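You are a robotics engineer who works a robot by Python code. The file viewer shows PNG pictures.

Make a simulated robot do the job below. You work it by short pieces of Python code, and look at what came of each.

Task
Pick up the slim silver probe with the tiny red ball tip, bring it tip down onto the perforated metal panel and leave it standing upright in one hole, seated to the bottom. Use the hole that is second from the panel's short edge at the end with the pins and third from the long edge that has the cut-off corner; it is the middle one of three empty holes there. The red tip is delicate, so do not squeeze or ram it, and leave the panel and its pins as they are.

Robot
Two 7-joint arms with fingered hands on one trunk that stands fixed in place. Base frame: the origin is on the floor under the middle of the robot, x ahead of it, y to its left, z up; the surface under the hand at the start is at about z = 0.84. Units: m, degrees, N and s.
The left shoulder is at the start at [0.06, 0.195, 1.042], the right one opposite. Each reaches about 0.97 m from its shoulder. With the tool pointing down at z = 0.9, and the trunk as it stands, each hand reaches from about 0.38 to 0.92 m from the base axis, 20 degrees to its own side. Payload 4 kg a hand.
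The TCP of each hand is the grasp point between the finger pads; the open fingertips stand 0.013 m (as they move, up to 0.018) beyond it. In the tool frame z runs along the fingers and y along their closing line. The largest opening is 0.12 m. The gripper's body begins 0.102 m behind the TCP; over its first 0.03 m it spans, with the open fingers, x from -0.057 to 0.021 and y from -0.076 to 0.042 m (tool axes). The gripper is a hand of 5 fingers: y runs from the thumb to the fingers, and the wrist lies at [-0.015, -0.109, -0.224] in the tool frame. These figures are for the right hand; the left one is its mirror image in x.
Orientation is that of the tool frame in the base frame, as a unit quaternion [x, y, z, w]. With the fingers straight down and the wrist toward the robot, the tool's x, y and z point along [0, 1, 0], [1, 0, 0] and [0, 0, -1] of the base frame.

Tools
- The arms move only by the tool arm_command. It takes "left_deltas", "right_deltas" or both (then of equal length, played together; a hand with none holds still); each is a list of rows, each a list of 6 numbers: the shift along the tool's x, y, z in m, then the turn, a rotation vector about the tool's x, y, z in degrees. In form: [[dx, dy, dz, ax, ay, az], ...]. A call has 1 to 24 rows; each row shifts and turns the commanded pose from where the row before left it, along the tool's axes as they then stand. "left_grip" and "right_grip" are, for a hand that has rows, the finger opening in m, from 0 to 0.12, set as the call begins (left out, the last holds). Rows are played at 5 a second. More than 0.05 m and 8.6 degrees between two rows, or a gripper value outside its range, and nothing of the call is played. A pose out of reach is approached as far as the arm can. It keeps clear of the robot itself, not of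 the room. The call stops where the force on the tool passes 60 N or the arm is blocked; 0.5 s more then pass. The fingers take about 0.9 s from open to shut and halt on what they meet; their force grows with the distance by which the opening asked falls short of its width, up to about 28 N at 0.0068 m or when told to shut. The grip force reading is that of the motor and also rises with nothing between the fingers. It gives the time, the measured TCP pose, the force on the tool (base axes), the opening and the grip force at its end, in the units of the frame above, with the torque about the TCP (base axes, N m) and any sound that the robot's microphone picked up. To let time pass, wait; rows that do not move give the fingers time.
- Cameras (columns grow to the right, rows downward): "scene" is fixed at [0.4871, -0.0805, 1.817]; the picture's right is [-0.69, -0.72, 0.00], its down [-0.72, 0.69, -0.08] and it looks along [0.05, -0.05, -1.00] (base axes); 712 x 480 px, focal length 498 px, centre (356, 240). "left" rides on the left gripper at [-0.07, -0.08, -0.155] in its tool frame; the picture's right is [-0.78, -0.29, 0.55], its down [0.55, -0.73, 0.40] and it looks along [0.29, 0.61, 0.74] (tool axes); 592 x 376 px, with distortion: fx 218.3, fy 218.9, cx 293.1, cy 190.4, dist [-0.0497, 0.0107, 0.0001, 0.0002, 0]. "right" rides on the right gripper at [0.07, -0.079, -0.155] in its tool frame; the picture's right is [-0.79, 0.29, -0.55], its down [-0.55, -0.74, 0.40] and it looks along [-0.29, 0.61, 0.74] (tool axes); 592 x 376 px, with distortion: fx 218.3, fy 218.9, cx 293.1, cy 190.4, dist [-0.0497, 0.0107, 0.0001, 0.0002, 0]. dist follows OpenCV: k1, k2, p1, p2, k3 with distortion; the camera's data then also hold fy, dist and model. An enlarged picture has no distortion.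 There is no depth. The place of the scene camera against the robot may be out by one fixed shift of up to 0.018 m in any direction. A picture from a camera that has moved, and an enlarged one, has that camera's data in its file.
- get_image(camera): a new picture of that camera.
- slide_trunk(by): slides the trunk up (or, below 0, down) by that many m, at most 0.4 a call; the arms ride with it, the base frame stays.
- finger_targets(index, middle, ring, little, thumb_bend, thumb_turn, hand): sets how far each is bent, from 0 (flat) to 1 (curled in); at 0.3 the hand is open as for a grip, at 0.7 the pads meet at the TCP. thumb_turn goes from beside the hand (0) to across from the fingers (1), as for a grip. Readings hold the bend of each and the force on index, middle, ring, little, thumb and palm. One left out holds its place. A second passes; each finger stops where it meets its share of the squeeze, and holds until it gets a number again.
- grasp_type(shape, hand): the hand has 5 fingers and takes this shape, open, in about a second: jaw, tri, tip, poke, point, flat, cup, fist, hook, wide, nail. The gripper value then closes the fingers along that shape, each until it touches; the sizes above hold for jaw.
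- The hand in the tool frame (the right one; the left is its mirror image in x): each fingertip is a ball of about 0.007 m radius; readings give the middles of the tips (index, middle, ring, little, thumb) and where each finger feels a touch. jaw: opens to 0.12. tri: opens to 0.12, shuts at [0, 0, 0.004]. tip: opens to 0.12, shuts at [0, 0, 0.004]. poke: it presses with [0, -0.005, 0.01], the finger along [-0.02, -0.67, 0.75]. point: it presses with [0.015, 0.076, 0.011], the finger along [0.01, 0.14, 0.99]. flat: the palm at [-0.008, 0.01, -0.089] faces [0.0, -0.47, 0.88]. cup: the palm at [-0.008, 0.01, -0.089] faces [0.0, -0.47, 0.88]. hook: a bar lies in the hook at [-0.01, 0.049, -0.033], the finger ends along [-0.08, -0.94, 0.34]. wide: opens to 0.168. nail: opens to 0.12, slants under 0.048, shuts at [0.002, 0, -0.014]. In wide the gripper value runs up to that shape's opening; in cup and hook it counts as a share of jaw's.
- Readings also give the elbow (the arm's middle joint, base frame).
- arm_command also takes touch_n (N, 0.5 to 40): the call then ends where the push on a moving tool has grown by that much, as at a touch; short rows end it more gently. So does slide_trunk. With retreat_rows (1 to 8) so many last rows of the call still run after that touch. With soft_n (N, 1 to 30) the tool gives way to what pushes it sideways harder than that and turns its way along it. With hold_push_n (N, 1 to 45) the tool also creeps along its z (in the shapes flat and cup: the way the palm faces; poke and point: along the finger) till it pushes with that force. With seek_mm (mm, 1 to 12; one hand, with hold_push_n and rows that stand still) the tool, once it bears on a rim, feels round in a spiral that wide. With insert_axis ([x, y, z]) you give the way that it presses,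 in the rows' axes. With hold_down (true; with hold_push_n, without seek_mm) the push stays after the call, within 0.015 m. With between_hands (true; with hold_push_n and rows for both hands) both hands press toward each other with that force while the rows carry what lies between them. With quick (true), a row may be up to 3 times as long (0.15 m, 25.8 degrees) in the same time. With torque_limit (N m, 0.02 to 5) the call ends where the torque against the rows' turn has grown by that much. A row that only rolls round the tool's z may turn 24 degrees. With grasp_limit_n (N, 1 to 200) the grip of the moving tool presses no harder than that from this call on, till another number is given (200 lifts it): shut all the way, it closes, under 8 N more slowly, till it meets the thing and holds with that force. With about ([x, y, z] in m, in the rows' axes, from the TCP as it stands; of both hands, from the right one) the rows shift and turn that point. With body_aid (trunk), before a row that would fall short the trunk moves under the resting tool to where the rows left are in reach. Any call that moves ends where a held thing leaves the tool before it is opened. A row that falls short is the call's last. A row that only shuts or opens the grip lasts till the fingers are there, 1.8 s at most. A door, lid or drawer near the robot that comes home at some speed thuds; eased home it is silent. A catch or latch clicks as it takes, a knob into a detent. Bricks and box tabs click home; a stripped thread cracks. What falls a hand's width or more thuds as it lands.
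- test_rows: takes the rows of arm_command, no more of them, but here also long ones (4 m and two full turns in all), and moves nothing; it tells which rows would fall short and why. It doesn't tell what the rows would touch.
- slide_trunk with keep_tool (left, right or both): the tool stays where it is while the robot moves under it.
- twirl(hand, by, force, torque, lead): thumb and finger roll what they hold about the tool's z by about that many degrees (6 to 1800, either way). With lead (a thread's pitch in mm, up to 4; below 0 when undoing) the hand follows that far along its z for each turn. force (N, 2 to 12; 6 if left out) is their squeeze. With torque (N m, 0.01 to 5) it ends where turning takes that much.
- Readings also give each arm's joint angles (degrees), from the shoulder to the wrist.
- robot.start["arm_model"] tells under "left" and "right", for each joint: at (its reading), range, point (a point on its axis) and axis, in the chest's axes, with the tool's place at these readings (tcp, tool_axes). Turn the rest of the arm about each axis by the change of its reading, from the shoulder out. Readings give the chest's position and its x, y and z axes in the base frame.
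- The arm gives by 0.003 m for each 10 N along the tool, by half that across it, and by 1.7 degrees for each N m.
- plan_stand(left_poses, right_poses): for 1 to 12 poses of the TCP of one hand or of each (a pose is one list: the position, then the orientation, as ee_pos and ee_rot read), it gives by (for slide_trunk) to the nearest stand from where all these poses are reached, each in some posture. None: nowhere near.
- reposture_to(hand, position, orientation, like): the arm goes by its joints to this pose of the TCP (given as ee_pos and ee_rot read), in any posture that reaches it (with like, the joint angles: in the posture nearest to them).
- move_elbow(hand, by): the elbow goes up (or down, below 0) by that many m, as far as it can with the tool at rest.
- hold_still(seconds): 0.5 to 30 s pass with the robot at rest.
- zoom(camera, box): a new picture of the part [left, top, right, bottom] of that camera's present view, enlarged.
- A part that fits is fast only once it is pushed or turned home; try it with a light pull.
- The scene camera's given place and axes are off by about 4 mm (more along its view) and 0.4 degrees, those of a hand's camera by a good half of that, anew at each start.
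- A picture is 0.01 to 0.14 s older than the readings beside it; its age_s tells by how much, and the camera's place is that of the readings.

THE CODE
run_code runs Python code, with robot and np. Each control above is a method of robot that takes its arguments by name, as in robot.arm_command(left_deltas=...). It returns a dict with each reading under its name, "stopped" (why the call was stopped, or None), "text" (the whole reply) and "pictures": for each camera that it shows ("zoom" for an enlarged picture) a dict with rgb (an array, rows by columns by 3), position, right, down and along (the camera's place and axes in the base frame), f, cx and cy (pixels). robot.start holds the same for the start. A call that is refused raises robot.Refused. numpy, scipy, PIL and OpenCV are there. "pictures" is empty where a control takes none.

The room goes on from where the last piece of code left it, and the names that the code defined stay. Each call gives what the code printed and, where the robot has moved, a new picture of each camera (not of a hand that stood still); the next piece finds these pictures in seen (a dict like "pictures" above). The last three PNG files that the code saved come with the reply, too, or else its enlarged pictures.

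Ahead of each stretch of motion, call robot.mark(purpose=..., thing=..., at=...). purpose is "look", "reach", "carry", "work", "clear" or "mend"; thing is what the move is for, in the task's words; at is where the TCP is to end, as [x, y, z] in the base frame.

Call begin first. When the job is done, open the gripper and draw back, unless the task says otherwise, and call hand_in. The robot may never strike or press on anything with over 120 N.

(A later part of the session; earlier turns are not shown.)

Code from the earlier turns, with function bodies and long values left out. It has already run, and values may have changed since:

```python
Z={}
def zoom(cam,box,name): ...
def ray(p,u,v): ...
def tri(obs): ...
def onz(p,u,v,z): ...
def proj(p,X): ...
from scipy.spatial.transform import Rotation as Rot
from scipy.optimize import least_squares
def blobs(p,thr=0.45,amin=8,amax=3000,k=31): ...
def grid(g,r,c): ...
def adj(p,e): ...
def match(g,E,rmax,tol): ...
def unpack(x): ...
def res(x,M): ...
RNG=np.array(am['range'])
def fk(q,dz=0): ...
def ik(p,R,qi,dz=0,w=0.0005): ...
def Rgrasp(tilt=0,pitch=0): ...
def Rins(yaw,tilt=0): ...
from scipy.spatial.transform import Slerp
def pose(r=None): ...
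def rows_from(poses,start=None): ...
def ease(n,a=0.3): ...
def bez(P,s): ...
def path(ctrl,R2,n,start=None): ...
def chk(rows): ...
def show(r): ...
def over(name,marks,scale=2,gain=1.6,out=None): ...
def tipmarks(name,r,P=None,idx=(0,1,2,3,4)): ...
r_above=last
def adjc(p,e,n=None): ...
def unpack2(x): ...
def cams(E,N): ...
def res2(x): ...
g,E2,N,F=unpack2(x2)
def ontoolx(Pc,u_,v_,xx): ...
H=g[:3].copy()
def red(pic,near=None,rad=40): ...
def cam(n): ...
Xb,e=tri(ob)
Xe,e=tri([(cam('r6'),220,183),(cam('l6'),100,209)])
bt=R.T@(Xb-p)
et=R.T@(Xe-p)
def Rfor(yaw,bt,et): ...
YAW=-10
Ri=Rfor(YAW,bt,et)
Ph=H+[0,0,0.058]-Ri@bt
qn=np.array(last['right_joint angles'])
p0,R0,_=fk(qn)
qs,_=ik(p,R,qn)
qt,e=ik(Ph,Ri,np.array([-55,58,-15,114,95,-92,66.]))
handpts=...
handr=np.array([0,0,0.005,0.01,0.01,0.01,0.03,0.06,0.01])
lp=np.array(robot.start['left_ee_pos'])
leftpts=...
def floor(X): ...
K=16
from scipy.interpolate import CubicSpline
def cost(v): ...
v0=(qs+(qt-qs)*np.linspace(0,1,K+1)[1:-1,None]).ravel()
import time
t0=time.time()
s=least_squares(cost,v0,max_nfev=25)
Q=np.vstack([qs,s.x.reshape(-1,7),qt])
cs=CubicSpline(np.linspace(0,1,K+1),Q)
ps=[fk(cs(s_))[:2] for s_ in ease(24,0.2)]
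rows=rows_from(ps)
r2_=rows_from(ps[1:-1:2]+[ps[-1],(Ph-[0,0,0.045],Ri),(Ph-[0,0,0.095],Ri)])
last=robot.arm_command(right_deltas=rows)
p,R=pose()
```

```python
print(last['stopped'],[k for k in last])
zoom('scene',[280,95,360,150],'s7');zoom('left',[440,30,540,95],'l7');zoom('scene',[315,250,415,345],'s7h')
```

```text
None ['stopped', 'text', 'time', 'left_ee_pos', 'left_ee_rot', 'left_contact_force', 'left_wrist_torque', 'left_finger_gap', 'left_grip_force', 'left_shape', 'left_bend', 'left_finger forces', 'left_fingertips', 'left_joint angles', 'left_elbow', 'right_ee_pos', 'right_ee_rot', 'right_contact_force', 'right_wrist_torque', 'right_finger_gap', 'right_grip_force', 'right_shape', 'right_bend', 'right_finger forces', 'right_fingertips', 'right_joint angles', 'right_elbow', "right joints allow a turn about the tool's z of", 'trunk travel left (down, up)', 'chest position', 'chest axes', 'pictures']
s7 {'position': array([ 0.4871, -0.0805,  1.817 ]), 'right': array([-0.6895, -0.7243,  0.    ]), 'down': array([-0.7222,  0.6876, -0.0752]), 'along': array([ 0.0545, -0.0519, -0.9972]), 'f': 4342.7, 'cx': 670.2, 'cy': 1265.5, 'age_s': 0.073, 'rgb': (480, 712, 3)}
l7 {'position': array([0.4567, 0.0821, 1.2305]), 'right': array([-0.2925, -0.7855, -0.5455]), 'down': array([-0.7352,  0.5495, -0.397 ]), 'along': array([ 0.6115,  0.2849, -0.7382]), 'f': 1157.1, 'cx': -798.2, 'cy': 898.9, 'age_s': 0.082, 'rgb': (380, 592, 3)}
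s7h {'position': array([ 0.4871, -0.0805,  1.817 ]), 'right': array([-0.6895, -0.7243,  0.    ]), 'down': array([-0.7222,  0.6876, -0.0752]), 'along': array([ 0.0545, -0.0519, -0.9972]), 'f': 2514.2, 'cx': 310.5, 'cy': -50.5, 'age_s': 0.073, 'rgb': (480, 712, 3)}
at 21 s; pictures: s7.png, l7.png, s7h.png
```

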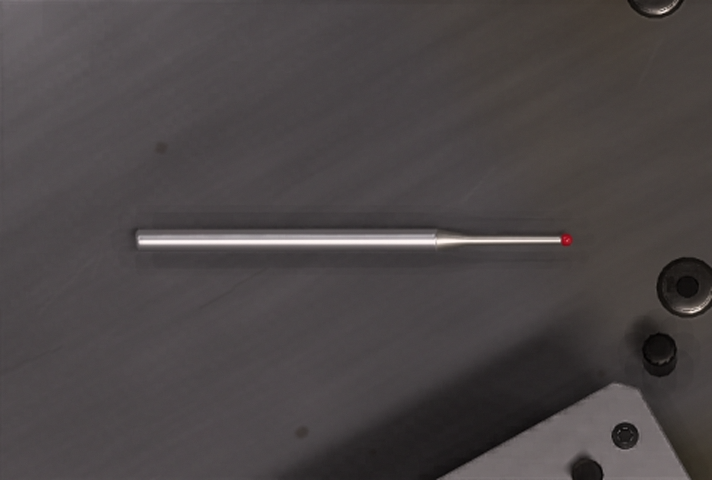

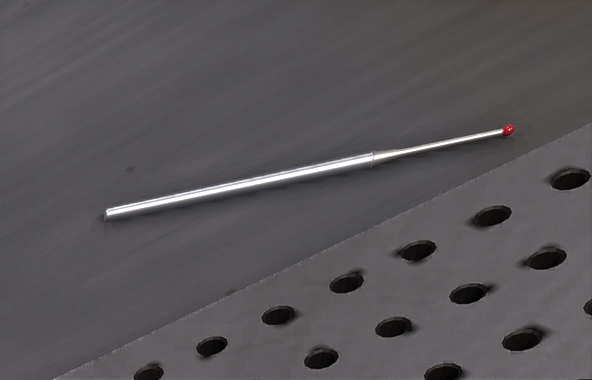

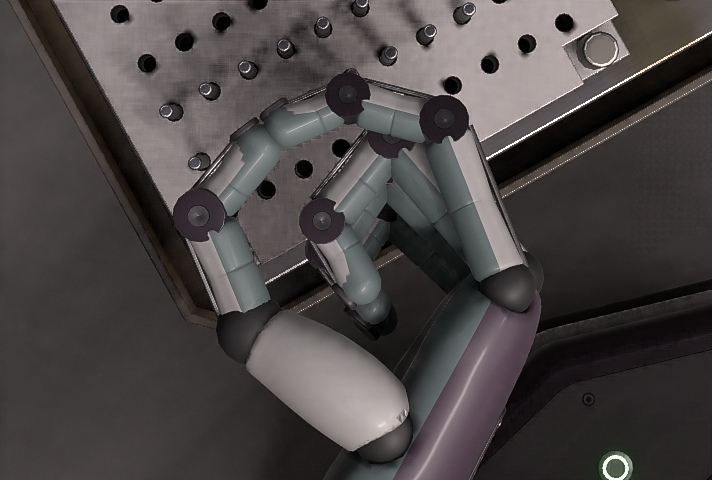

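```python
r_hover=last
zoom('left',[350,0,500,200],'l8');zoom('scene',[165,20,315,200],'s8');zoom('left',[470,150,592,280],'l8h')
zoom('right',[320,250,450,376],'r8')
print(list(r_above['pictures'].keys()))
```

```text
l8 {'position': array([0.4567, 0.0821, 1.2305]), 'right': array([-0.2925, -0.7855, -0.5455]), 'down': array([-0.7352,  0.5495, -0.397 ]), 'along': array([ 0.6115,  0.2849, -0.7382]), 'f': 392.8, 'cx': 47.5, 'cy': 361.7, 'age_s': 0.082, 'rgb': (380, 592, 3)}
s8 {'position': array([ 0.4871, -0.0805,  1.817 ]), 'right': array([-0.6895, -0.7243,  0.    ]), 'down': array([-0.7222,  0.6876, -0.0752]), 'along': array([ 0.0545, -0.0519, -0.9972]), 'f': 1326.9, 'cx': 665.3, 'cy': 586.7, 'age_s': 0.073, 'rgb': (480, 712, 3)}
l8h {'position': array([0.4567, 0.0821, 1.2305]), 'right': array([-0.2925, -0.7855, -0.5455]), 'down': array([-0.7352,  0.5495, -0.397 ]), 'along': array([ 0.6115,  0.2849, -0.7382]), 'f': 602.9, 'cx': -286.2, 'cy': 118.1, 'age_s': 0.082, 'rgb': (380, 592, 3)}
r8 {'position': array([0.3734, 0.0432, 1.0895]), 'right': array([-0.6038, -0.218 , -0.7667]), 'down': array([ 0.5113,  0.632 , -0.5824]), 'along': array([ 0.6116, -0.7436, -0.2702]), 'f': 615.7, 'cx': 25.6, 'cy': -168.4, 'age_s': 0.078, 'rgb': (380, 592, 3)}
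[]
at 21 s; pictures: s8.png, l8h.png, r8.png
```

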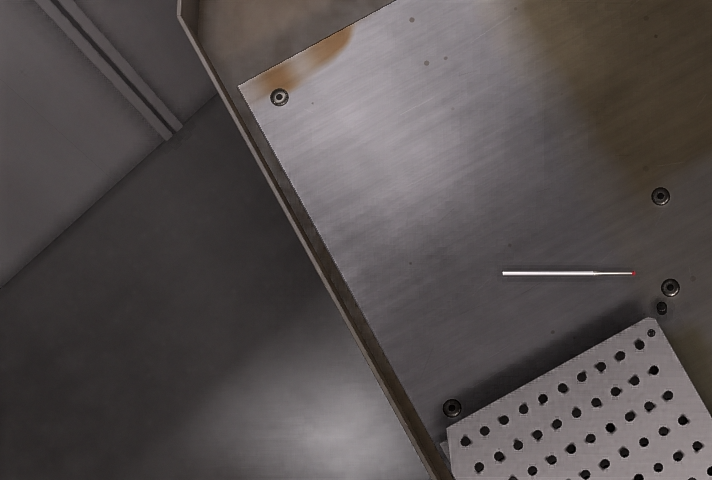

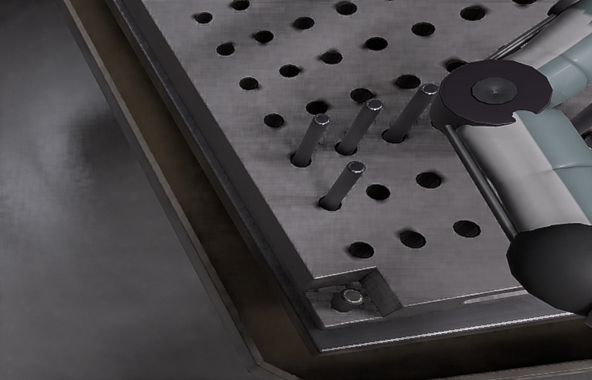

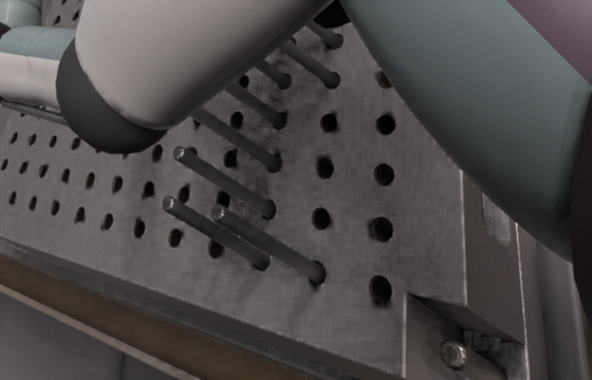

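View /workdir/runs/start0/l8.png

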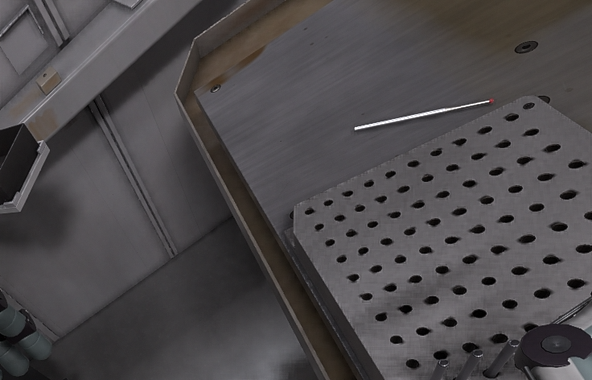

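```python
rv=np.array([np.cos(g[3]),np.sin(g[3]),0]);cv_=np.array([np.sin(g[3]),-np.cos(g[3]),0])
def rc(X): return np.array([(X-H)@rv,(X-H)@cv_,X[2]])
def fromrc(r,c,z): X=H+r*rv+c*cv_;X[2]=z;return X
def cam(n): return adjc(Z[n],E2[n[0]],N['l2'] if n[0]=='l' else None)
for nm,o in {'table corner':[('s8',238,86),('l8',194,91)],'rim corner':[('s8',179,16),('l8',177,95)],'screw':[('s8',279.5,97),('l8',215,88.5)],'h23':[('s_pins',258.5,259),('l8h',428.5,179.5),('r8',324,167)]}.items():
    X,e=tri([(cam(n),a,b) for n,a,b in o]);print(nm,X,e,rc(X))
ZT=0.8397
for n,a,b in[('s8',238,86),('s8',330,256),('s8',400,380),('s8',452,408),('l8',194,91),('l8',270,215)]:print(n,rc(onz(cam(n),a,b,ZT)))
B2=onz(cam('s7'),*red(Z['s7'])[:2],ZT+0.0022);En2=onz(cam('s7'),136,239.5,ZT+0.0022)
print(B2,En2,np.linalg.norm(B2-En2),rc(B2),rc(En2))
print(tri([(cam('s7'),136,239.5),(cam('l7'),105,215)]),tri([(cam('s7'),*red(Z['s7'])[:2]),(cam('l7'),*red(Z['l7'])[:2])]))
```

```text
table corner [ 1.044  -0.1441  0.8407] [0.0005, 0.0005] [ 0.5428 -0.0534  0.8407]
rim corner [ 1.1487 -0.154   0.7878] [0.0014, 0.0014] [ 0.6467 -0.0692  0.7878]
screw [ 1.0162 -0.1612  0.8402] [0.0005, 0.0005] [ 0.52   -0.03    0.8402]
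h23 [ 0.5046 -0.064   0.879 ] [0.0005, 0.0008, 0.0011] [0.0001 0.0007 0.879 ]
s8 [ 0.5432 -0.0529  0.8397]
s8 [ 0.3926 -0.0544  0.8397]
s8 [ 0.2835 -0.0535  0.8397]
s8 [ 0.2459 -0.0298  0.8397]
l8 [ 0.5447 -0.0536  0.8397]
l8 [ 0.2611 -0.0517  0.8397]
[ 0.7312 -0.2626  0.8419] [ 0.799  -0.1911  0.8419] 0.09854884747720666 [0.2683 0.138  0.8419] [0.3167 0.0521 0.8419]
(array([ 0.7992, -0.1911,  0.8416]), [0.0001, 0.0001]) (array([ 0.7314, -0.2624,  0.842 ]), [0.0003, 0.0003])
at 21 s; pictures: none, as the robot has not moved
```

```python
def plan(qs,qt,K=14,hp=handpts,init=None):
    def cost(v):
        Q=np.vstack([qs,v.reshape(-1,7),qt]);FK=[fk(q) for q in Q];o=[]
        Pp=np.array([f[0] for f in FK]);RR=Rot.from_matrix([f[1] for f in FK])
        o+=list((np.diff(Pp,axis=0)/0.03).ravel());o+=list((np.degrees((RR[1:]*RR[:-1].inv()).as_rotvec())/9).ravel())
        o+=list((np.diff(Q,axis=0)/16).ravel());o+=list((np.diff(Q,2,axis=0)/5).ravel());o+=list((np.diff(Pp,2,axis=0)/0.01).ravel())
        for q,f in zip(Q[1:-1],FK[1:-1]):
            X=f[0]+hp@f[1].T
            o+=list(np.maximum(0,floor(X)+0.015+handr-X[:,2])/0.003)
            o+=list(np.maximum(0,0.10+handr-np.linalg.norm(X[:,None]-leftpts[None],axis=2).min(1))/0.005)
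            o+=list(np.maximum(0,15-np.minimum(q-RNG[:,0],RNG[:,1]-q))/2)
        return np.array(o)
    v0=(qs+(qt-qs)*np.linspace(0,1,K+1)[1:-1,None]).ravel()
    s=least_squares(cost,v0,max_nfev=20)
    return np.vstack([qs,s.x.reshape(-1,7),qt])
u=En2-B2;u[2]=0;u/=np.linalg.norm(u);Rg=Rgrasp(0)
G=En2-0.009*u;Pa=np.array([G[0],G[1],0.868])
p,R=pose();qn=np.array(last['right_joint angles']);qs,_=ik(p,R,qn)
qt,e=ik(Pa+[0,0,0.015],Rg,np.array(r_above['right_joint angles']));print(qt.round(),e)
hp=handpts.copy();hp[0]=[0,0,0.012]
Q=plan(qs,qt,hp=hp);cs=CubicSpline(np.linspace(0,1,len(Q)),Q)
ps=[fk(cs(s_))[:2] for s_ in ease(22,0.2)];ps[-1]=(Pa+[0,0,0.015],Rg)
# blend the last drop in
ps=[(a-[0,0,0.015*max(0,(i-17)/4)**2],b) for i,(a,b) in enumerate(ps)]
for a,b in ps[::3]:print(a,b[:,2].round(2),(a+hp@b.T)[:,2].min().round(3))
rows=rows_from(ps);chk(rows);print(robot.test_rows(right_deltas=rows)['text'])
Re=np.c_[-cv_,rv,[0,0,-1]];Pe=fromrc(0.305,-0.0535-0.012,0.847)
print(Pe,robot.test_rows(right_deltas=rows_from(ps[1::2]+[(np.r_[G[:2],0.85],Rg),(Pe,Re)]))['text'])
```

```text
[ -6.  54.   6.  73. -73.  54.  94.] 4.212723549730109e-05
[ 0.5162 -0.0656  1.0189] [ 0.99 -0.15 -0.03] 0.964
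[ 0.5634 -0.0834  1.0052] [ 0.98  0.05 -0.18] 0.962
[ 0.6236 -0.1074  0.9846] [ 0.87  0.3  -0.38] 0.954
[ 0.6751 -0.1302  0.9631] [ 0.67  0.48 -0.57] 0.945
[ 0.7172 -0.152   0.9427] [ 0.4   0.52 -0.75] 0.934
[ 0.7516 -0.1721  0.9223] [ 0.16  0.38 -0.91] 0.911
[ 0.7802 -0.1896  0.8972] [ 0.03  0.13 -0.99] 0.885
[ 0.7928 -0.1976  0.868 ] [ 0.  0. -1.] 0.856
max step 0.0234 6.65 22
every row is in reach
right fingertips at the last pose, as now bent (base frame): [[0.798, -0.197, 0.882], [0.784, -0.199, 0.937], [0.772, -0.21, 0.945], [0.762, -0.22, 0.951], [0.789, -0.19, 0.883]]
[ 0.8164 -0.0742  0.847 ] every row is in reach
right fingertips at the last pose, as now bent (base frame): [[0.821, -0.072, 0.862], [0.809, -0.08, 0.917], [0.804, -0.096, 0.925], [0.8, -0.109, 0.931], [0.809, -0.07, 0.863]]
at 21 s; pictures: scene
```

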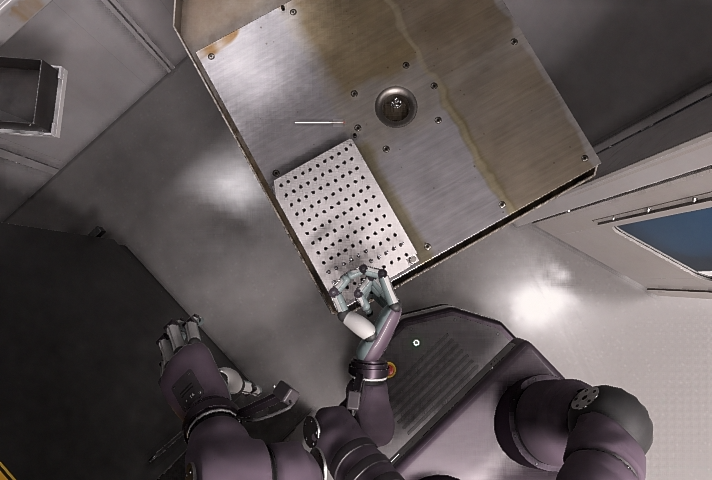

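```python
robot.mark(purpose='mend',thing='slim silver probe',at=[float(G[0]),float(G[1]),0.852])
last=robot.grasp_type(shape='tip',hand='right')
ps=[(a+[0,0,0.003],b) for a,b in ps]
rows=rows_from(ps);chk(rows)
last=robot.arm_command(right_deltas=rows,right_grip=0.016);show(last)
zoom('right',[235,160,365,300],'r9');over('r9',tipmarks('r9',last,cam('r9'),(0,4)),gain=1.8)
```

```text
max step 0.0234 6.65 22
time: 26.7
right_ee_pos: [0.7928, -0.1984, 0.8715]
right_ee_rot: [0.92, 0.392, 0.0, -0.004]
right_contact_force: [0.0, 1.5, 0.6]
right_wrist_torque: [-0.02, 0.0, -0.03]
right_finger_gap: 0.0174
right_grip_force: 0.0
right_shape: tip
right_bend: [0.64, 0.93, 0.95, 0.96, 0.64, 1.0]
right_finger forces: [0.0, 0.0, 0.0, 0.0, 0.0, 0.0]
right_fingertips: [[-0.0002, 0.015, 0.0046], [-0.0078, -0.0074, -0.0559], [-0.024, -0.0097, -0.0652], [-0.0373, -0.012, -0.0734], [-0.0004, -0.0161, 0.0036]]
right_joint angles: [-34.3, 70.7, -51.5, 62.7, -4.0, 39.8, 60.9]
right_elbow: [0.359, -0.0687, 1.1859]
right joints allow a turn about the tool's z of: [30.0, -110.0]
trunk travel left (down, up): [-0.461, 0.129]
chest position: [0.0035, 0.0002, 1.0398]
r9 {'position': array([ 0.7858, -0.0934,  1.0275]), 'right': array([-0.3308, -0.7711,  0.5441]), 'down': array([-0.912 ,  0.1129, -0.3945]), 'along': array([ 0.2427, -0.6266, -0.7406]), 'f': 584.9, 'cx': 277.0, 'cy': 81.6, 'age_s': 0.073, 'rgb': (380, 592, 3)}
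at 27 s; pictures: scene, right, r9.png, r9_o.png
```

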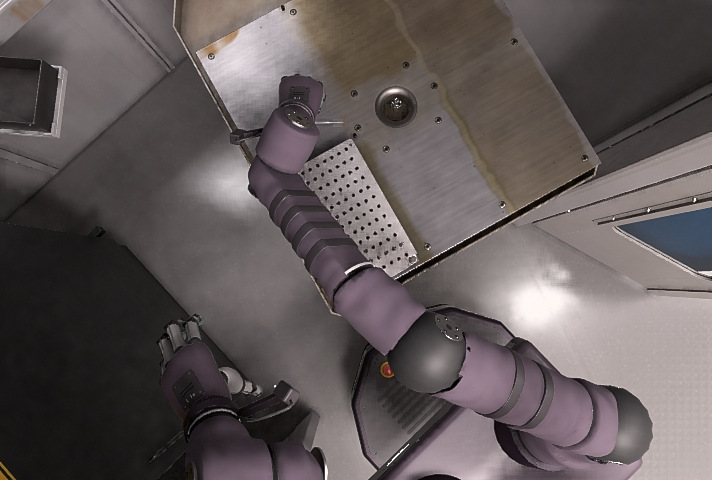

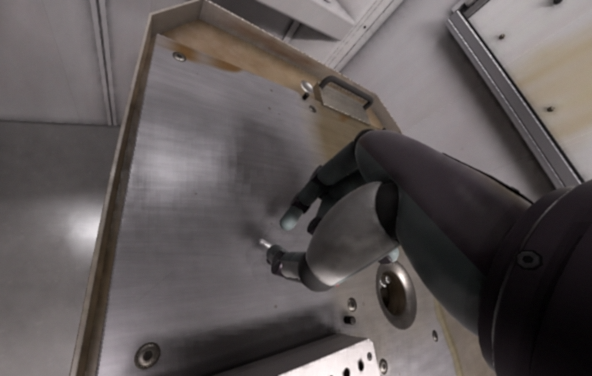

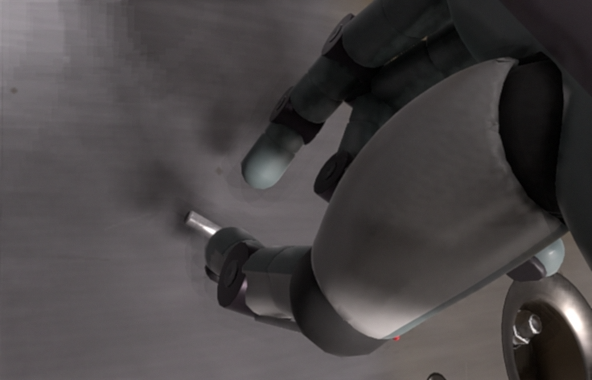

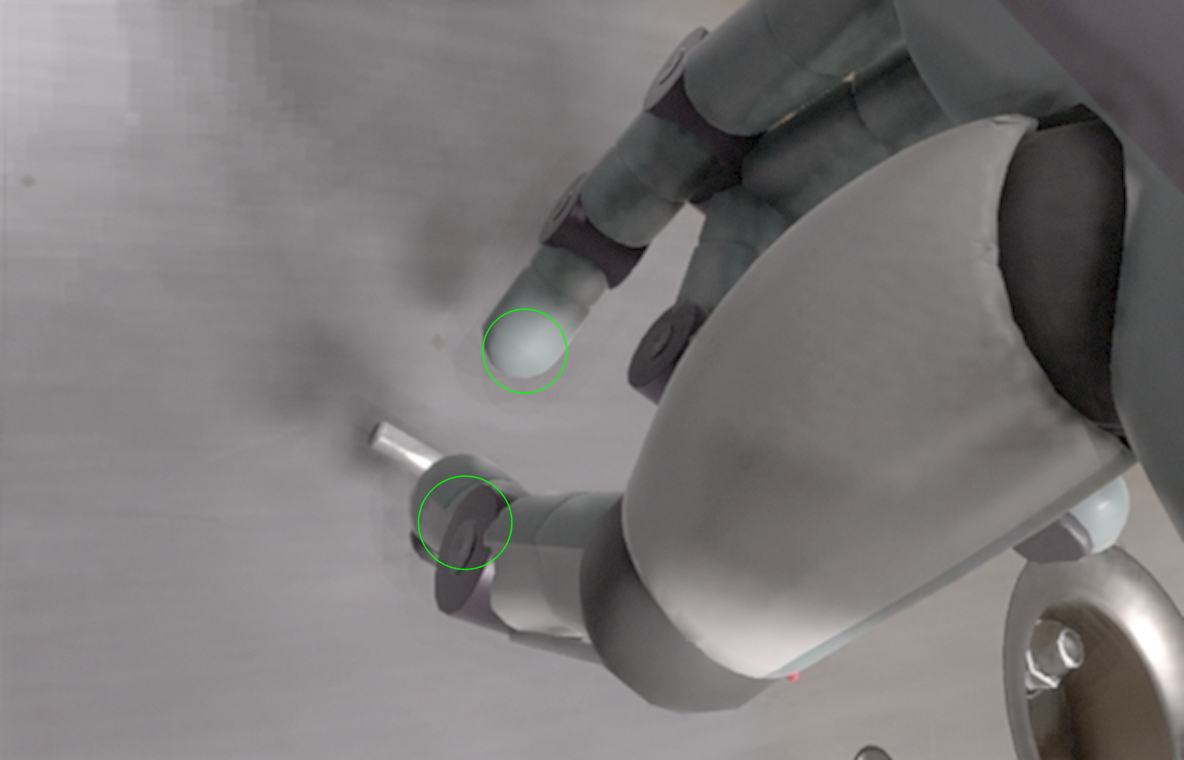

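```python
r_ab2=last
zoom('right',[250,200,315,275],'r9b');zoom('left',[440,30,540,95],'l9');zoom('scene',[280,95,360,150],'s9')
e_t=E2['r']+np.array([0.0004,0.0023,0,0,0,0])
def camt(n): return adjc(Z[n],e_t)
over('r9b',tipmarks('r9b',last,camt('r9b'),(0,4)),gain=1.8)
p,R=pose()
print('end by world',R.T@(En2-p),'ball',R.T@(B2-p))
print('end by hand cam',R.T@(onz(camt('r9'),188.5,217.5,0.8415)-p),R.T@(onz(camt('r9'),396.5,338,0.841)-p))
for nm,a,b,xx in[('idx DIP',281,103,0.008),('idx PIP',335,34,0.011),('th IP',231,273,0.010),('mid DIP',329,170,-0.001)]:print(nm,ontoolx(camt('r9'),a,b,xx))
```

```text
r9b {'position': array([ 0.7858, -0.0934,  1.0275]), 'right': array([-0.3308, -0.7711,  0.5441]), 'down': array([-0.912 ,  0.1129, -0.3945]), 'along': array([ 0.2427, -0.6266, -0.7406]), 'f': 1096.3, 'cx': 350.0, 'cy': -48.3, 'age_s': 0.073, 'rgb': (380, 592, 3)}
l9 {'position': array([0.4552, 0.0821, 1.231 ]), 'right': array([-0.2925, -0.784 , -0.5475]), 'down': array([-0.7352,  0.5505, -0.3956]), 'along': array([ 0.6116,  0.2868, -0.7374]), 'f': 1157.1, 'cx': -798.2, 'cy': 898.9, 'age_s': 0.078, 'rgb': (380, 592, 3)}
s9 {'position': array([ 0.4871, -0.0805,  1.817 ]), 'right': array([-0.6895, -0.7243,  0.    ]), 'down': array([-0.7222,  0.6876, -0.0752]), 'along': array([ 0.0545, -0.0519, -0.9972]), 'f': 4342.7, 'cx': 670.2, 'cy': 1265.5, 'age_s': 0.069, 'rgb': (480, 712, 3)}
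end by world [ 0.0095 -0.0004  0.0296] ball [-0.0891  0.0002  0.0293]
end by hand cam [ 0.0077 -0.0017  0.03  ] [-0.0913 -0.0009  0.0302]
idx DIP [ 0.008   0.0302 -0.0112]
idx PIP [ 0.011   0.0423 -0.0385]
th IP [ 0.01   -0.0322 -0.0247]
mid DIP [-0.001   0.0005 -0.037 ]
at 27 s; pictures: l9.png, s9.png, r9b_o.png
```

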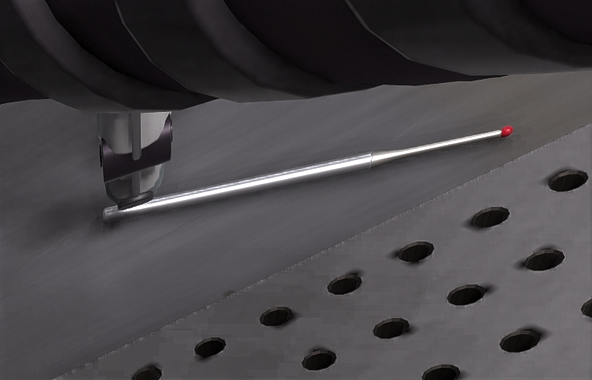

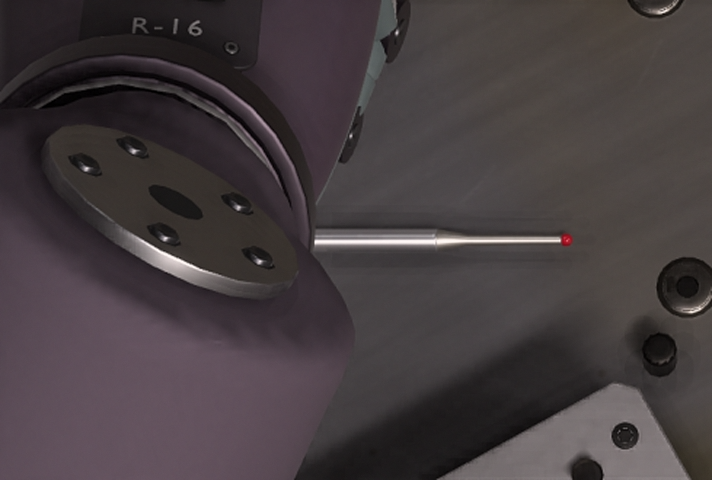

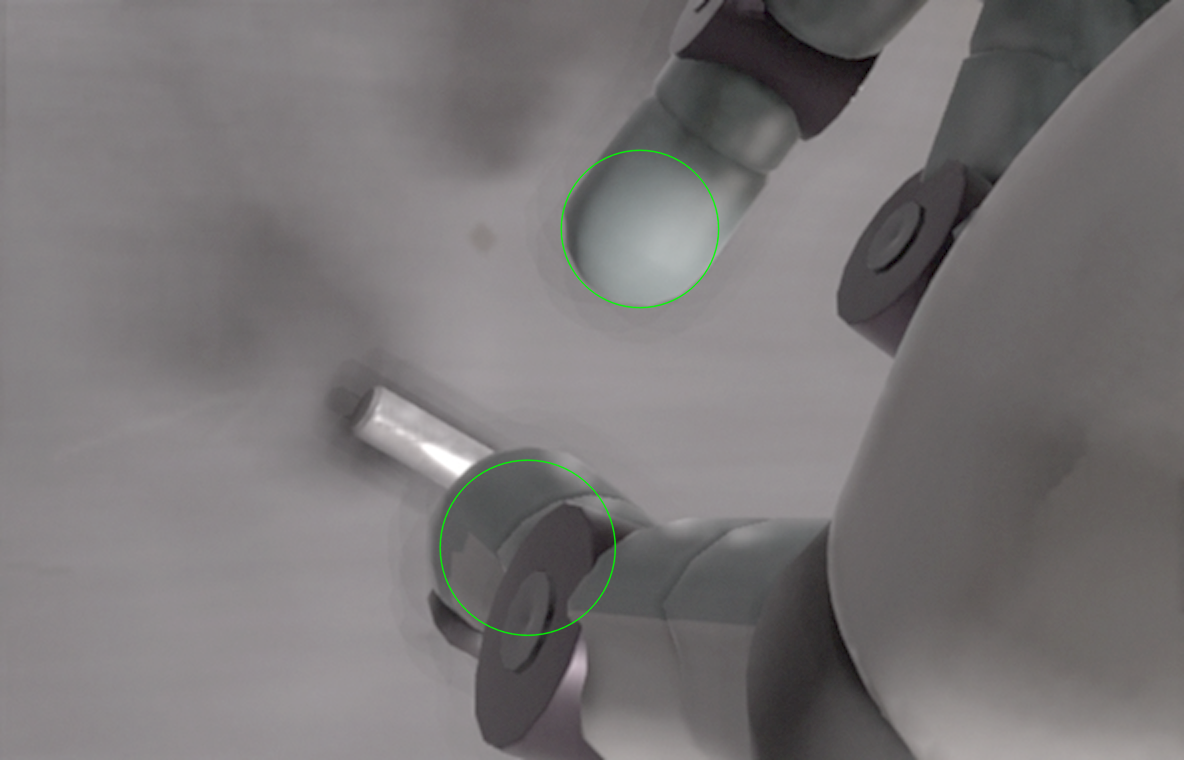

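```python
p,R=pose()
Pd=p+R@np.array([-0.001,-0.0011,0]);Pd[2]=p[2]-0.0175
rows=rows_from(path([np.r_[Pd[:2],p[2]-0.01],Pd],Rg,4))+[[0]*6]*4
last=robot.arm_command(right_deltas=rows,hold_push_n=2);show(last)
zoom('right',[250,200,315,275],'r10');zoom('left',[440,30,540,95],'l10')
```

```text
time: 28.8
right_ee_pos: [0.7918, -0.1983, 0.8539]
right_ee_rot: [0.918, 0.397, 0.003, 0.001]
right_contact_force: [0.7, -0.2, 4.0]
right_mean force: [-0.37, -0.01, 4.36]
right_wrist_torque: [0.0, -0.05, 0.0]
right_finger_gap: 0.015
right_grip_force: 0.1
right_shape: tip
right_bend: [0.64, 0.93, 0.95, 0.96, 0.64, 1.0]
right_finger forces: [3.1, 0.1, 0.0, 0.0, 0.0, 0.0]
right_fingertips: [[-0.0002, 0.015, 0.0046], [-0.0078, -0.0074, -0.0559], [-0.024, -0.0097, -0.0652], [-0.0373, -0.012, -0.0734], [-0.0004, -0.0161, 0.0036]]
right_touch: [[0.0026, 0.0147, 0.0138], -, -, -, -]
right_joint angles: [-34.6, 72.2, -51.9, 64.3, -3.8, 36.9, 61.6]
right_elbow: [0.3581, -0.0639, 1.1764]
right joints allow a turn about the tool's z of: [40.0, -110.0]
trunk travel left (down, up): [-0.461, 0.129]
chest position: [0.0034, 0.0003, 1.0398]
r10 {'position': array([ 0.7811, -0.0926,  1.0077]), 'right': array([-0.3304, -0.7705,  0.545 ]), 'down': array([-0.9089,  0.1042, -0.4038]), 'along': array([ 0.2544, -0.6288, -0.7347]), 'f': 1096.3, 'cx': 350.0, 'cy': -48.3, 'age_s': 0.083, 'rgb': (380, 592, 3)}
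l10 {'position': array([0.4554, 0.0822, 1.231 ]), 'right': array([-0.2925, -0.7841, -0.5474]), 'down': array([-0.7352,  0.5504, -0.3956]), 'along': array([ 0.6115,  0.2867, -0.7375]), 'f': 1157.1, 'cx': -798.2, 'cy': 898.9, 'age_s': 0.087, 'rgb': (380, 592, 3)}
at 29 s; pictures: scene, right, r10.png, l10.png
```

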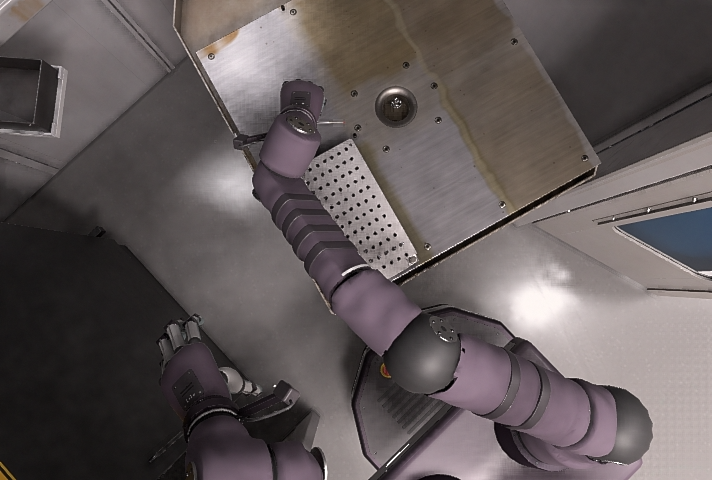

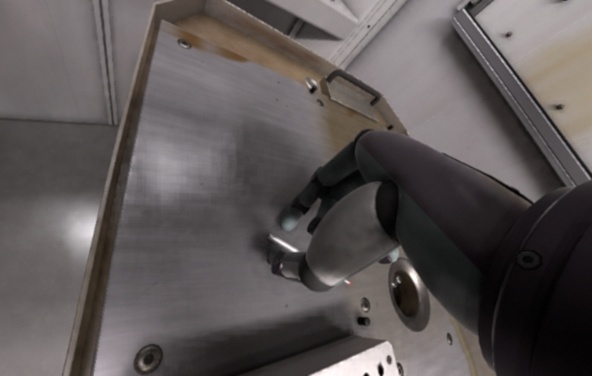

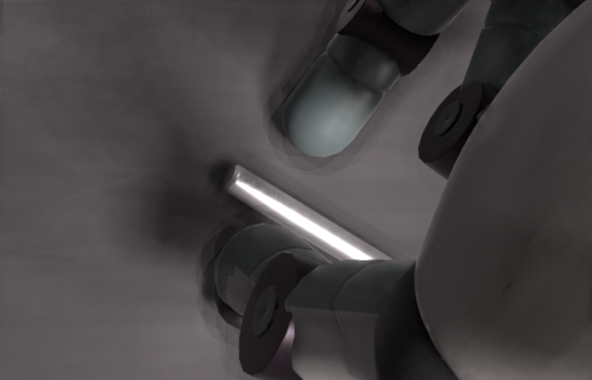

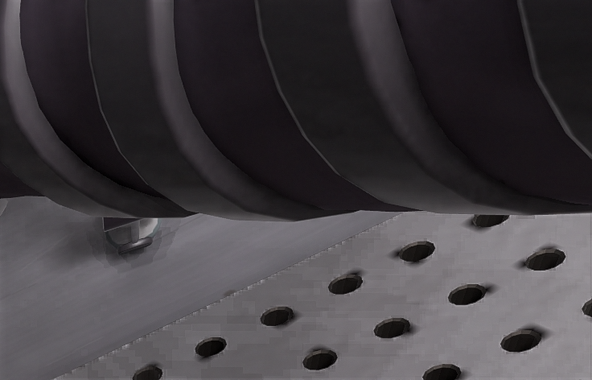

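```python
p,R=pose()
print('end',R.T@(onz(camt('r10'),233,176,0.8415)-p))
bias=Rg@np.array([-0.0017,-0.0012,0])          # world model -> hand readings
G=En2-0.024*u+bias
Pn=G-Rg@np.array([0.002,-0.0005,0]);Pn[2]=0.8365
robot.mark(purpose='mend',thing='slim silver probe',at=[float(Pn[0]),float(Pn[1]),0.8335])
Pu=np.r_[Pn[:2],p[2]+0.006]
last=robot.arm_command(right_deltas=rows_from([(p+(Pu-p)*[.3,.3,.8],Rg),(Pu,Rg)]))
last=robot.grasp_type(shape='nail',hand='right')
p,R=pose()
rows=rows_from([(np.r_[Pn[:2],z_],Rg) for z_ in(p[2],p[2],p[2]-0.002,p[2]-0.007,0.845,0.839,Pn[2])])
last=robot.arm_command(right_deltas=rows,right_grip=0.014);show(last)
zoom('right',[255,195,325,265],'r11')
```

```text
end [ 0.0071 -0.0018  0.0124]
time: 32.6
right_ee_pos: [0.7804, -0.212, 0.8382]
right_ee_rot: [0.92, 0.392, -0.003, 0.002]
right_contact_force: [-0.7, -0.2, 0.3]
right_wrist_torque: [0.0, -0.01, 0.02]
right_finger_gap: 0.0178
right_grip_force: 0.8
right_shape: nail
right_bend: [0.73, 0.94, 0.95, 0.97, 0.51, 1.0]
right_finger forces: [0.0, 0.1, 0.0, 0.0, 0.0, 0.0]
right_fingertips: [[0.0023, 0.0135, -0.0143], [-0.0085, -0.0083, -0.058], [-0.0238, -0.01, -0.0671], [-0.0374, -0.0107, -0.0738], [0.0007, -0.0187, -0.0141]]
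right_joint angles: [-35.2, 72.3, -52.7, 68.3, -3.3, 34.0, 61.7]
right_elbow: [0.3576, -0.0621, 1.1792]
right joints allow a turn about the tool's z of: [40.0, -110.0]
trunk travel left (down, up): [-0.461, 0.129]
chest position: [0.0035, 0.0002, 1.0398]
r11 {'position': array([ 0.7718, -0.1049,  0.9901]), 'right': array([-0.3315, -0.7639,  0.5537]), 'down': array([-0.912 ,  0.1094, -0.3952]), 'along': array([ 0.2413, -0.6361, -0.7329]), 'f': 1178.5, 'cx': 312.7, 'cy': -24.8, 'age_s': 0.093, 'rgb': (380, 592, 3)}
at 33 s; pictures: scene, right, r11.png
```

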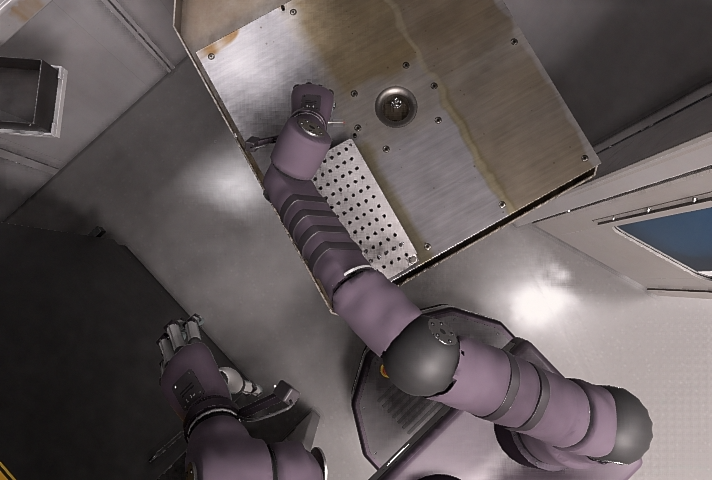

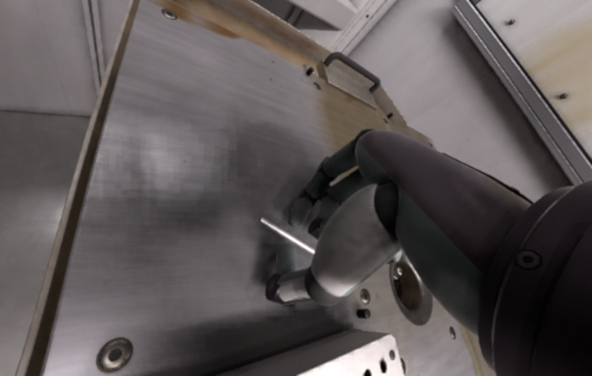

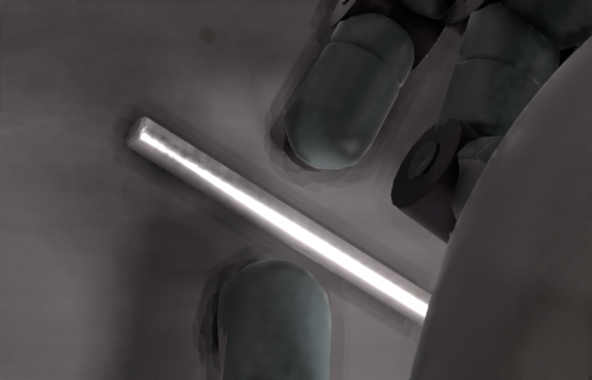

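```python
p,R=pose()
print('end',R.T@(onz(camt('r11'),138,132,0.8415)-p),R.T@(onz(camt('r11'),427,311,0.8415)-p))
last=robot.arm_command(right_deltas=[[0,0,0.002,0,0,0]]+[[0]*6]*4,hold_push_n=3);show(last)
```

```text
end [ 0.025  -0.0034 -0.0035] [-0.0301 -0.0031 -0.0031]
time: 33.8
right_ee_pos: [0.7812, -0.211, 0.833]
right_ee_rot: [0.92, 0.392, -0.002, 0.003]
right_contact_force: [0.9, 0.3, 2.4]
right_mean force: [-0.15, -0.08, 2.62]
right_wrist_torque: [0.0, 0.0, 0.03]
right_finger_gap: 0.0147
right_grip_force: 0.1
right_shape: nail
right_bend: [0.72, 0.93, 0.95, 0.96, 0.54, 1.0]
right_finger forces: [1.4, 0.0, 0.1, 0.0, 1.2, 0.0]
right_fingertips: [[0.0017, 0.0141, -0.013], [-0.0081, -0.0082, -0.0564], [-0.0244, -0.0111, -0.0657], [-0.037, -0.011, -0.073], [0.0009, -0.0147, -0.0137]]
right_touch: [[0.0048, 0.0119, -0.0065], -, -, -, [0.0003, -0.0126, -0.0066]]
right_joint angles: [-35.0, 72.7, -52.7, 68.2, -3.2, 33.7, 61.9]
right_elbow: [0.3555, -0.0636, 1.1775]
right joints allow a turn about the tool's z of: [40.0, -110.0]
trunk travel left (down, up): [-0.461, 0.129]
chest position: [0.0033, 0.0002, 1.0398]
at 34 s; pictures: scene, right
```

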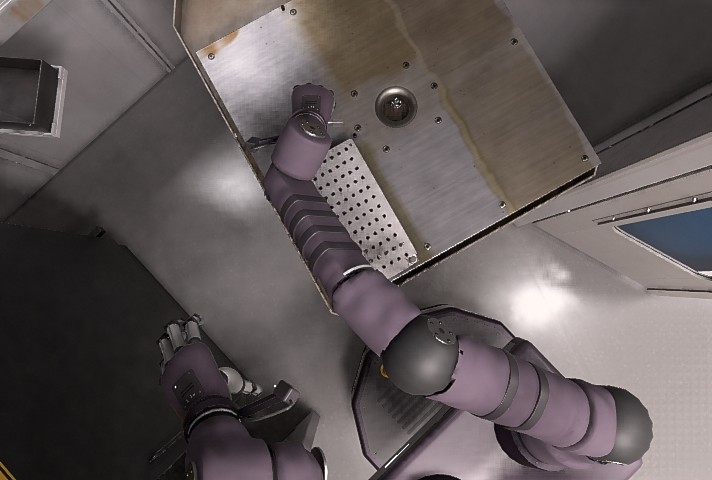

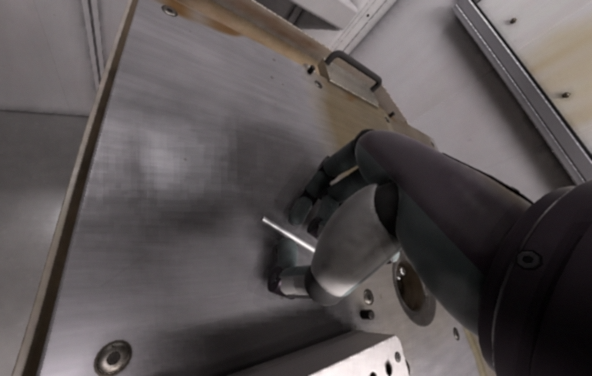

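```python
last=robot.arm_command(right_deltas=[[0]*6]*5,right_grip=0.0,grasp_limit_n=5,hold_push_n=3);show(last)
zoom('right',[255,195,325,265],'r12');zoom('scene',[280,95,360,150],'s12')
p,R=pose()
print('end',R.T@(onz(camt('r12'),138,132,0.8415)-p))
```

```text
time: 35.5
right_ee_pos: [0.7811, -0.2105, 0.8329]
right_ee_rot: [0.92, 0.392, -0.002, 0.003]
right_contact_force: [0.8, 0.2, 4.4]
right_mean force: [0.32, -0.53, 2.96]
right_wrist_torque: [-0.03, 0.0, 0.06]
right_finger_gap: 0.0011
right_grip_force: 4.7
right_shape: nail
right_bend: [0.75, 0.98, 0.99, 1.0, 0.54, 1.0]
right_finger forces: [5.1, 0.0, 0.0, 0.0, 4.5, 0.0]
right_fingertips: [[0.0029, 0.0055, -0.0149], [-0.008, -0.0059, -0.0649], [-0.0236, -0.0102, -0.0734], [-0.0377, -0.0099, -0.0809], [0.0018, -0.0097, -0.0151]]
right_touch: [[0.0006, 0.0023, -0.0079], -, -, -, [0.0012, -0.0049, -0.0092]]
right_joint angles: [-35.0, 72.7, -52.7, 68.2, -3.2, 33.6, 61.9]
right_elbow: [0.3555, -0.0636, 1.1775]
right joints allow a turn about the tool's z of: [40.0, -110.0]
trunk travel left (down, up): [-0.461, 0.129]
chest position: [0.0033, 0.0003, 1.0398]
r12 {'position': array([ 0.7726, -0.1055,  0.9879]), 'right': array([-0.3319, -0.7645,  0.5525]), 'down': array([-0.9113,  0.1087, -0.397 ]), 'along': array([ 0.2435, -0.6353, -0.7329]), 'f': 1178.5, 'cx': 312.7, 'cy': -24.8, 'age_s': 0.083, 'rgb': (380, 592, 3)}
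s12 {'position': array([ 0.4871, -0.0805,  1.817 ]), 'right': array([-0.6895, -0.7243,  0.    ]), 'down': array([-0.7222,  0.6876, -0.0752]), 'along': array([ 0.0545, -0.0519, -0.9972]), 'f': 4342.7, 'cx': 670.2, 'cy': 1265.5, 'age_s': 0.078, 'rgb': (480, 712, 3)}
end [ 0.0246 -0.0029 -0.0088]
at 35 s; pictures: scene, right, r12.png, s12.png
```

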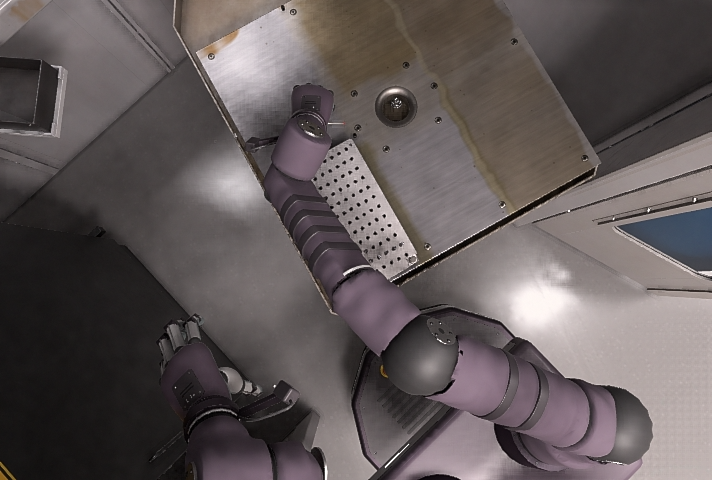

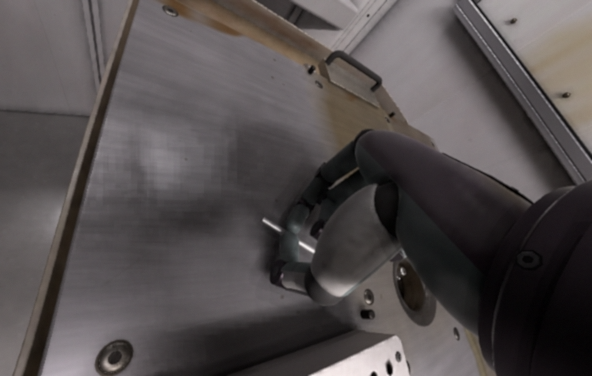

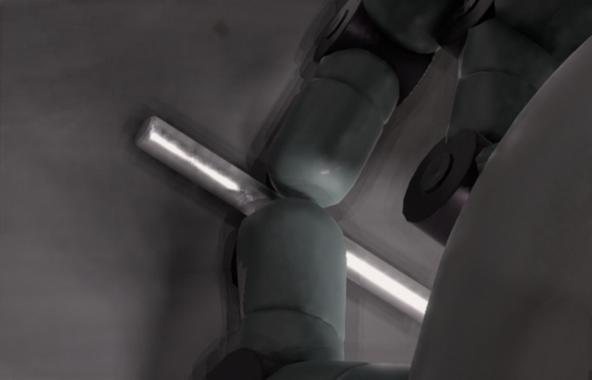

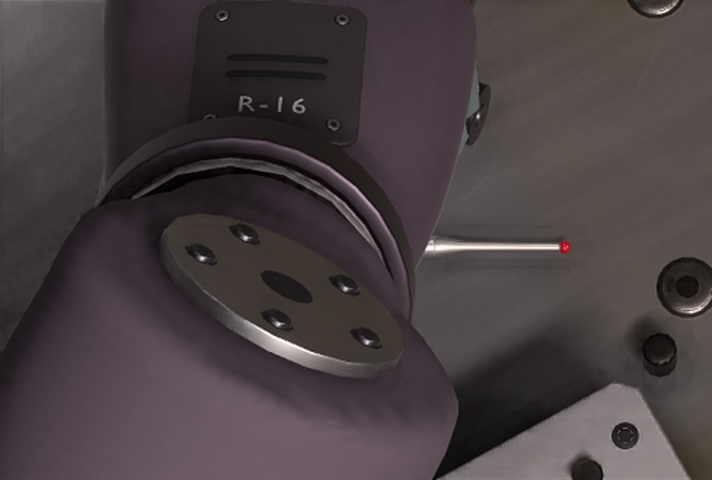

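```python
p,R=pose()
xe=(R.T@(En2-p))[0];print(xe)
Re=np.c_[-cv_,rv,[0,0,-1]]
Pe=fromrc(0.300,-0.0535-0.020+xe,0.8345)
robot.mark(purpose='mend',thing='slim silver probe',at=[float(a) for a in Pe])
sl=Slerp([0,1],Rot.from_matrix([R,Re]));ps=[(p+[0,0,0.003],R)]
S=ease(8,0.3)
for i,s_ in enumerate(S):
    X=p+(Pe-p)*s_;X[2]=0.8365 if i<7 else 0.8355;ps.append((X,sl(min(1,s_)).as_matrix()))
ps.append((Pe,Re))
rows=rows_from(ps);chk(rows)
t=robot.test_rows(right_deltas=rows);print(t['text'])
if 'every row' in t['text']:
    last=robot.arm_command(right_deltas=rows);show(last)
    zoom('right',[235,180,335,280],'r13');zoom('scene',[225,115,315,185],'s13')
```

```text
0.026323300253257575
max step 0.0195 4.74 10
every row is in reach
right fingertips at the last pose, as now bent (base frame): [[0.812, -0.089, 0.848], [0.797, -0.097, 0.899], [0.792, -0.112, 0.908], [0.788, -0.125, 0.914], [0.797, -0.087, 0.849]]
time: 38.0
right_ee_pos: [0.8053, -0.0914, 0.8338]
right_ee_rot: [0.79, 0.613, -0.001, -0.002]
right_contact_force: [-0.7, -0.3, 2.1]
right_wrist_torque: [0.03, 0.01, -0.01]
right_finger_gap: 0.0004
right_grip_force: 4.8
right_shape: nail
right_bend: [0.75, 1.0, 1.0, 1.0, 0.55, 1.0]
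right_finger forces: [3.9, 0.0, 0.1, 0.1, 4.1, 0.0]
right_fingertips: [[0.0023, 0.0047, -0.0127], [-0.0078, -0.0055, -0.0679], [-0.0236, -0.0072, -0.0761], [-0.0387, -0.0081, -0.0818], [0.0016, -0.01, -0.0148]]
right_touch: [[-0.0003, -0.0003, -0.008], -, -, -, [0.0004, -0.0055, -0.0074]]
right_joint angles: [-33.6, 69.6, -38.0, 64.2, -8.2, 26.3, 40.9]
right_elbow: [0.3535, -0.0678, 1.1882]
right joints allow a turn about the tool's z of: [50.0, -80.0]
trunk travel left (down, up): [-0.461, 0.129]
chest position: [0.0035, 0.0003, 1.0398]
r13 {'position': array([ 0.7477, -0.0052,  0.9889]), 'right': array([ 0.0904, -0.8343,  0.5439]), 'down': array([-0.8494, -0.3498, -0.3953]), 'along': array([ 0.52  , -0.4262, -0.7403]), 'f': 822.0, 'cx': 327.0, 'cy': 39.2, 'age_s': 0.091, 'rgb': (380, 592, 3)}
s13 {'position': array([ 0.4871, -0.0805,  1.817 ]), 'right': array([-0.6895, -0.7243,  0.    ]), 'down': array([-0.7222,  0.6876, -0.0752]), 'along': array([ 0.0545, -0.0519, -0.9972]), 'f': 3412.1, 'cx': 945.7, 'cy': 857.1, 'age_s': 0.086, 'rgb': (480, 712, 3)}
at 38 s; pictures: scene, right, r13.png, s13.png
```

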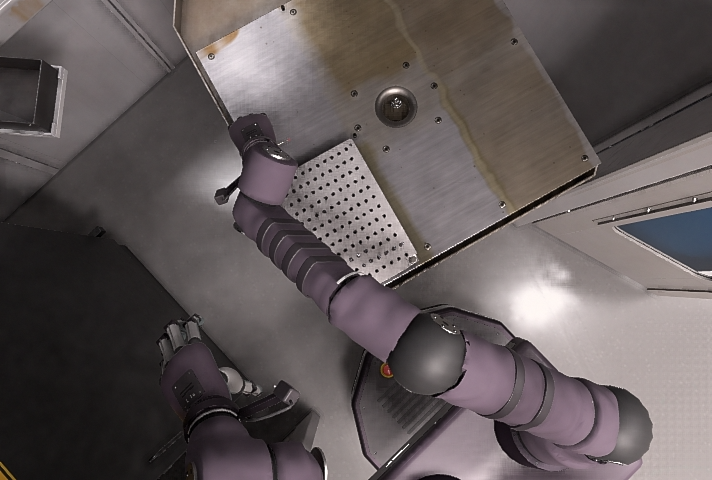

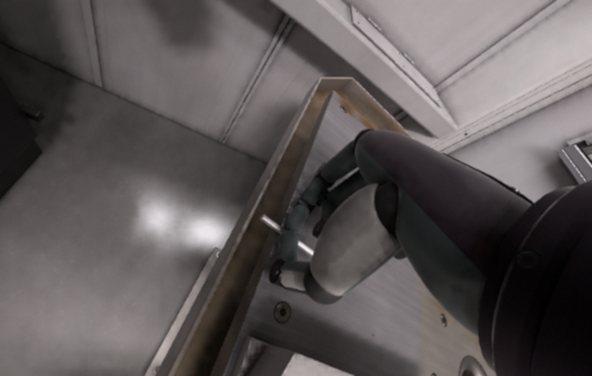

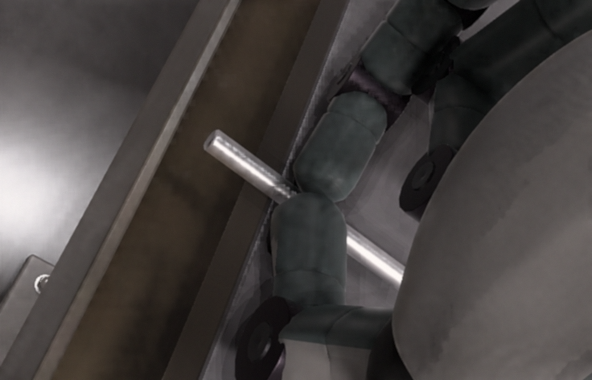

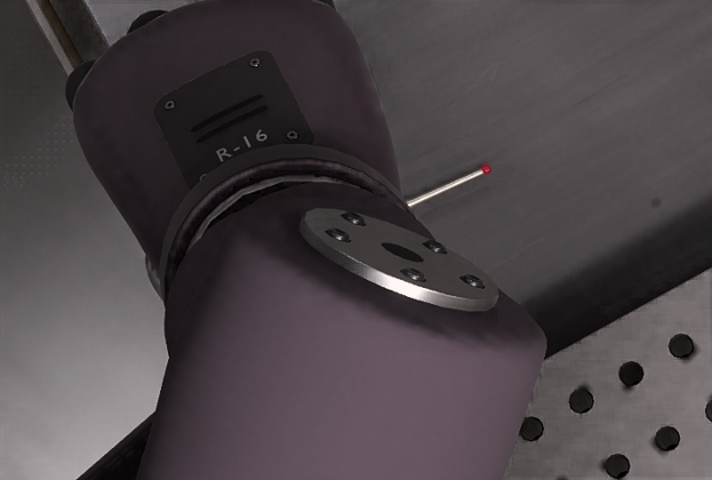

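```python
p,R=pose();C_=camt('r13')
for nm,a,b,z_ in[('butt',210,141,0.8415),('shank',400,274,0.8415),('edge',347,2,0.8393),('edge',273,200,0.8393),('edge',201,378,0.8393)]:
    X=onz(C_,a,b,z_);print(nm,R.T@(X-p),rc(X))
Bs=onz(cam('s13'),*red(Z['s13'])[:2],0.8419);print('ball',rc(Bs),R.T@(Bs-p))
over('r13',[],gain=1.8)
```

```text
butt [ 0.0249 -0.0004 -0.0077] [ 0.2981 -0.071   0.8415]
shank [-0.0272 -0.0034 -0.0077] [ 0.2949 -0.019   0.8415]
edge [ 0.0073  0.0548 -0.0057] [ 0.3533 -0.0532  0.8393]
edge [ 0.0064 -0.0032 -0.0055] [ 0.2953 -0.0525  0.8393]
edge [ 0.0067 -0.0413 -0.0053] [ 0.2572 -0.0531  0.8393]
ball [0.2917 0.0251 0.8419] [-0.0713 -0.0065 -0.0081]
at 38 s; pictures: r13_o.png
```

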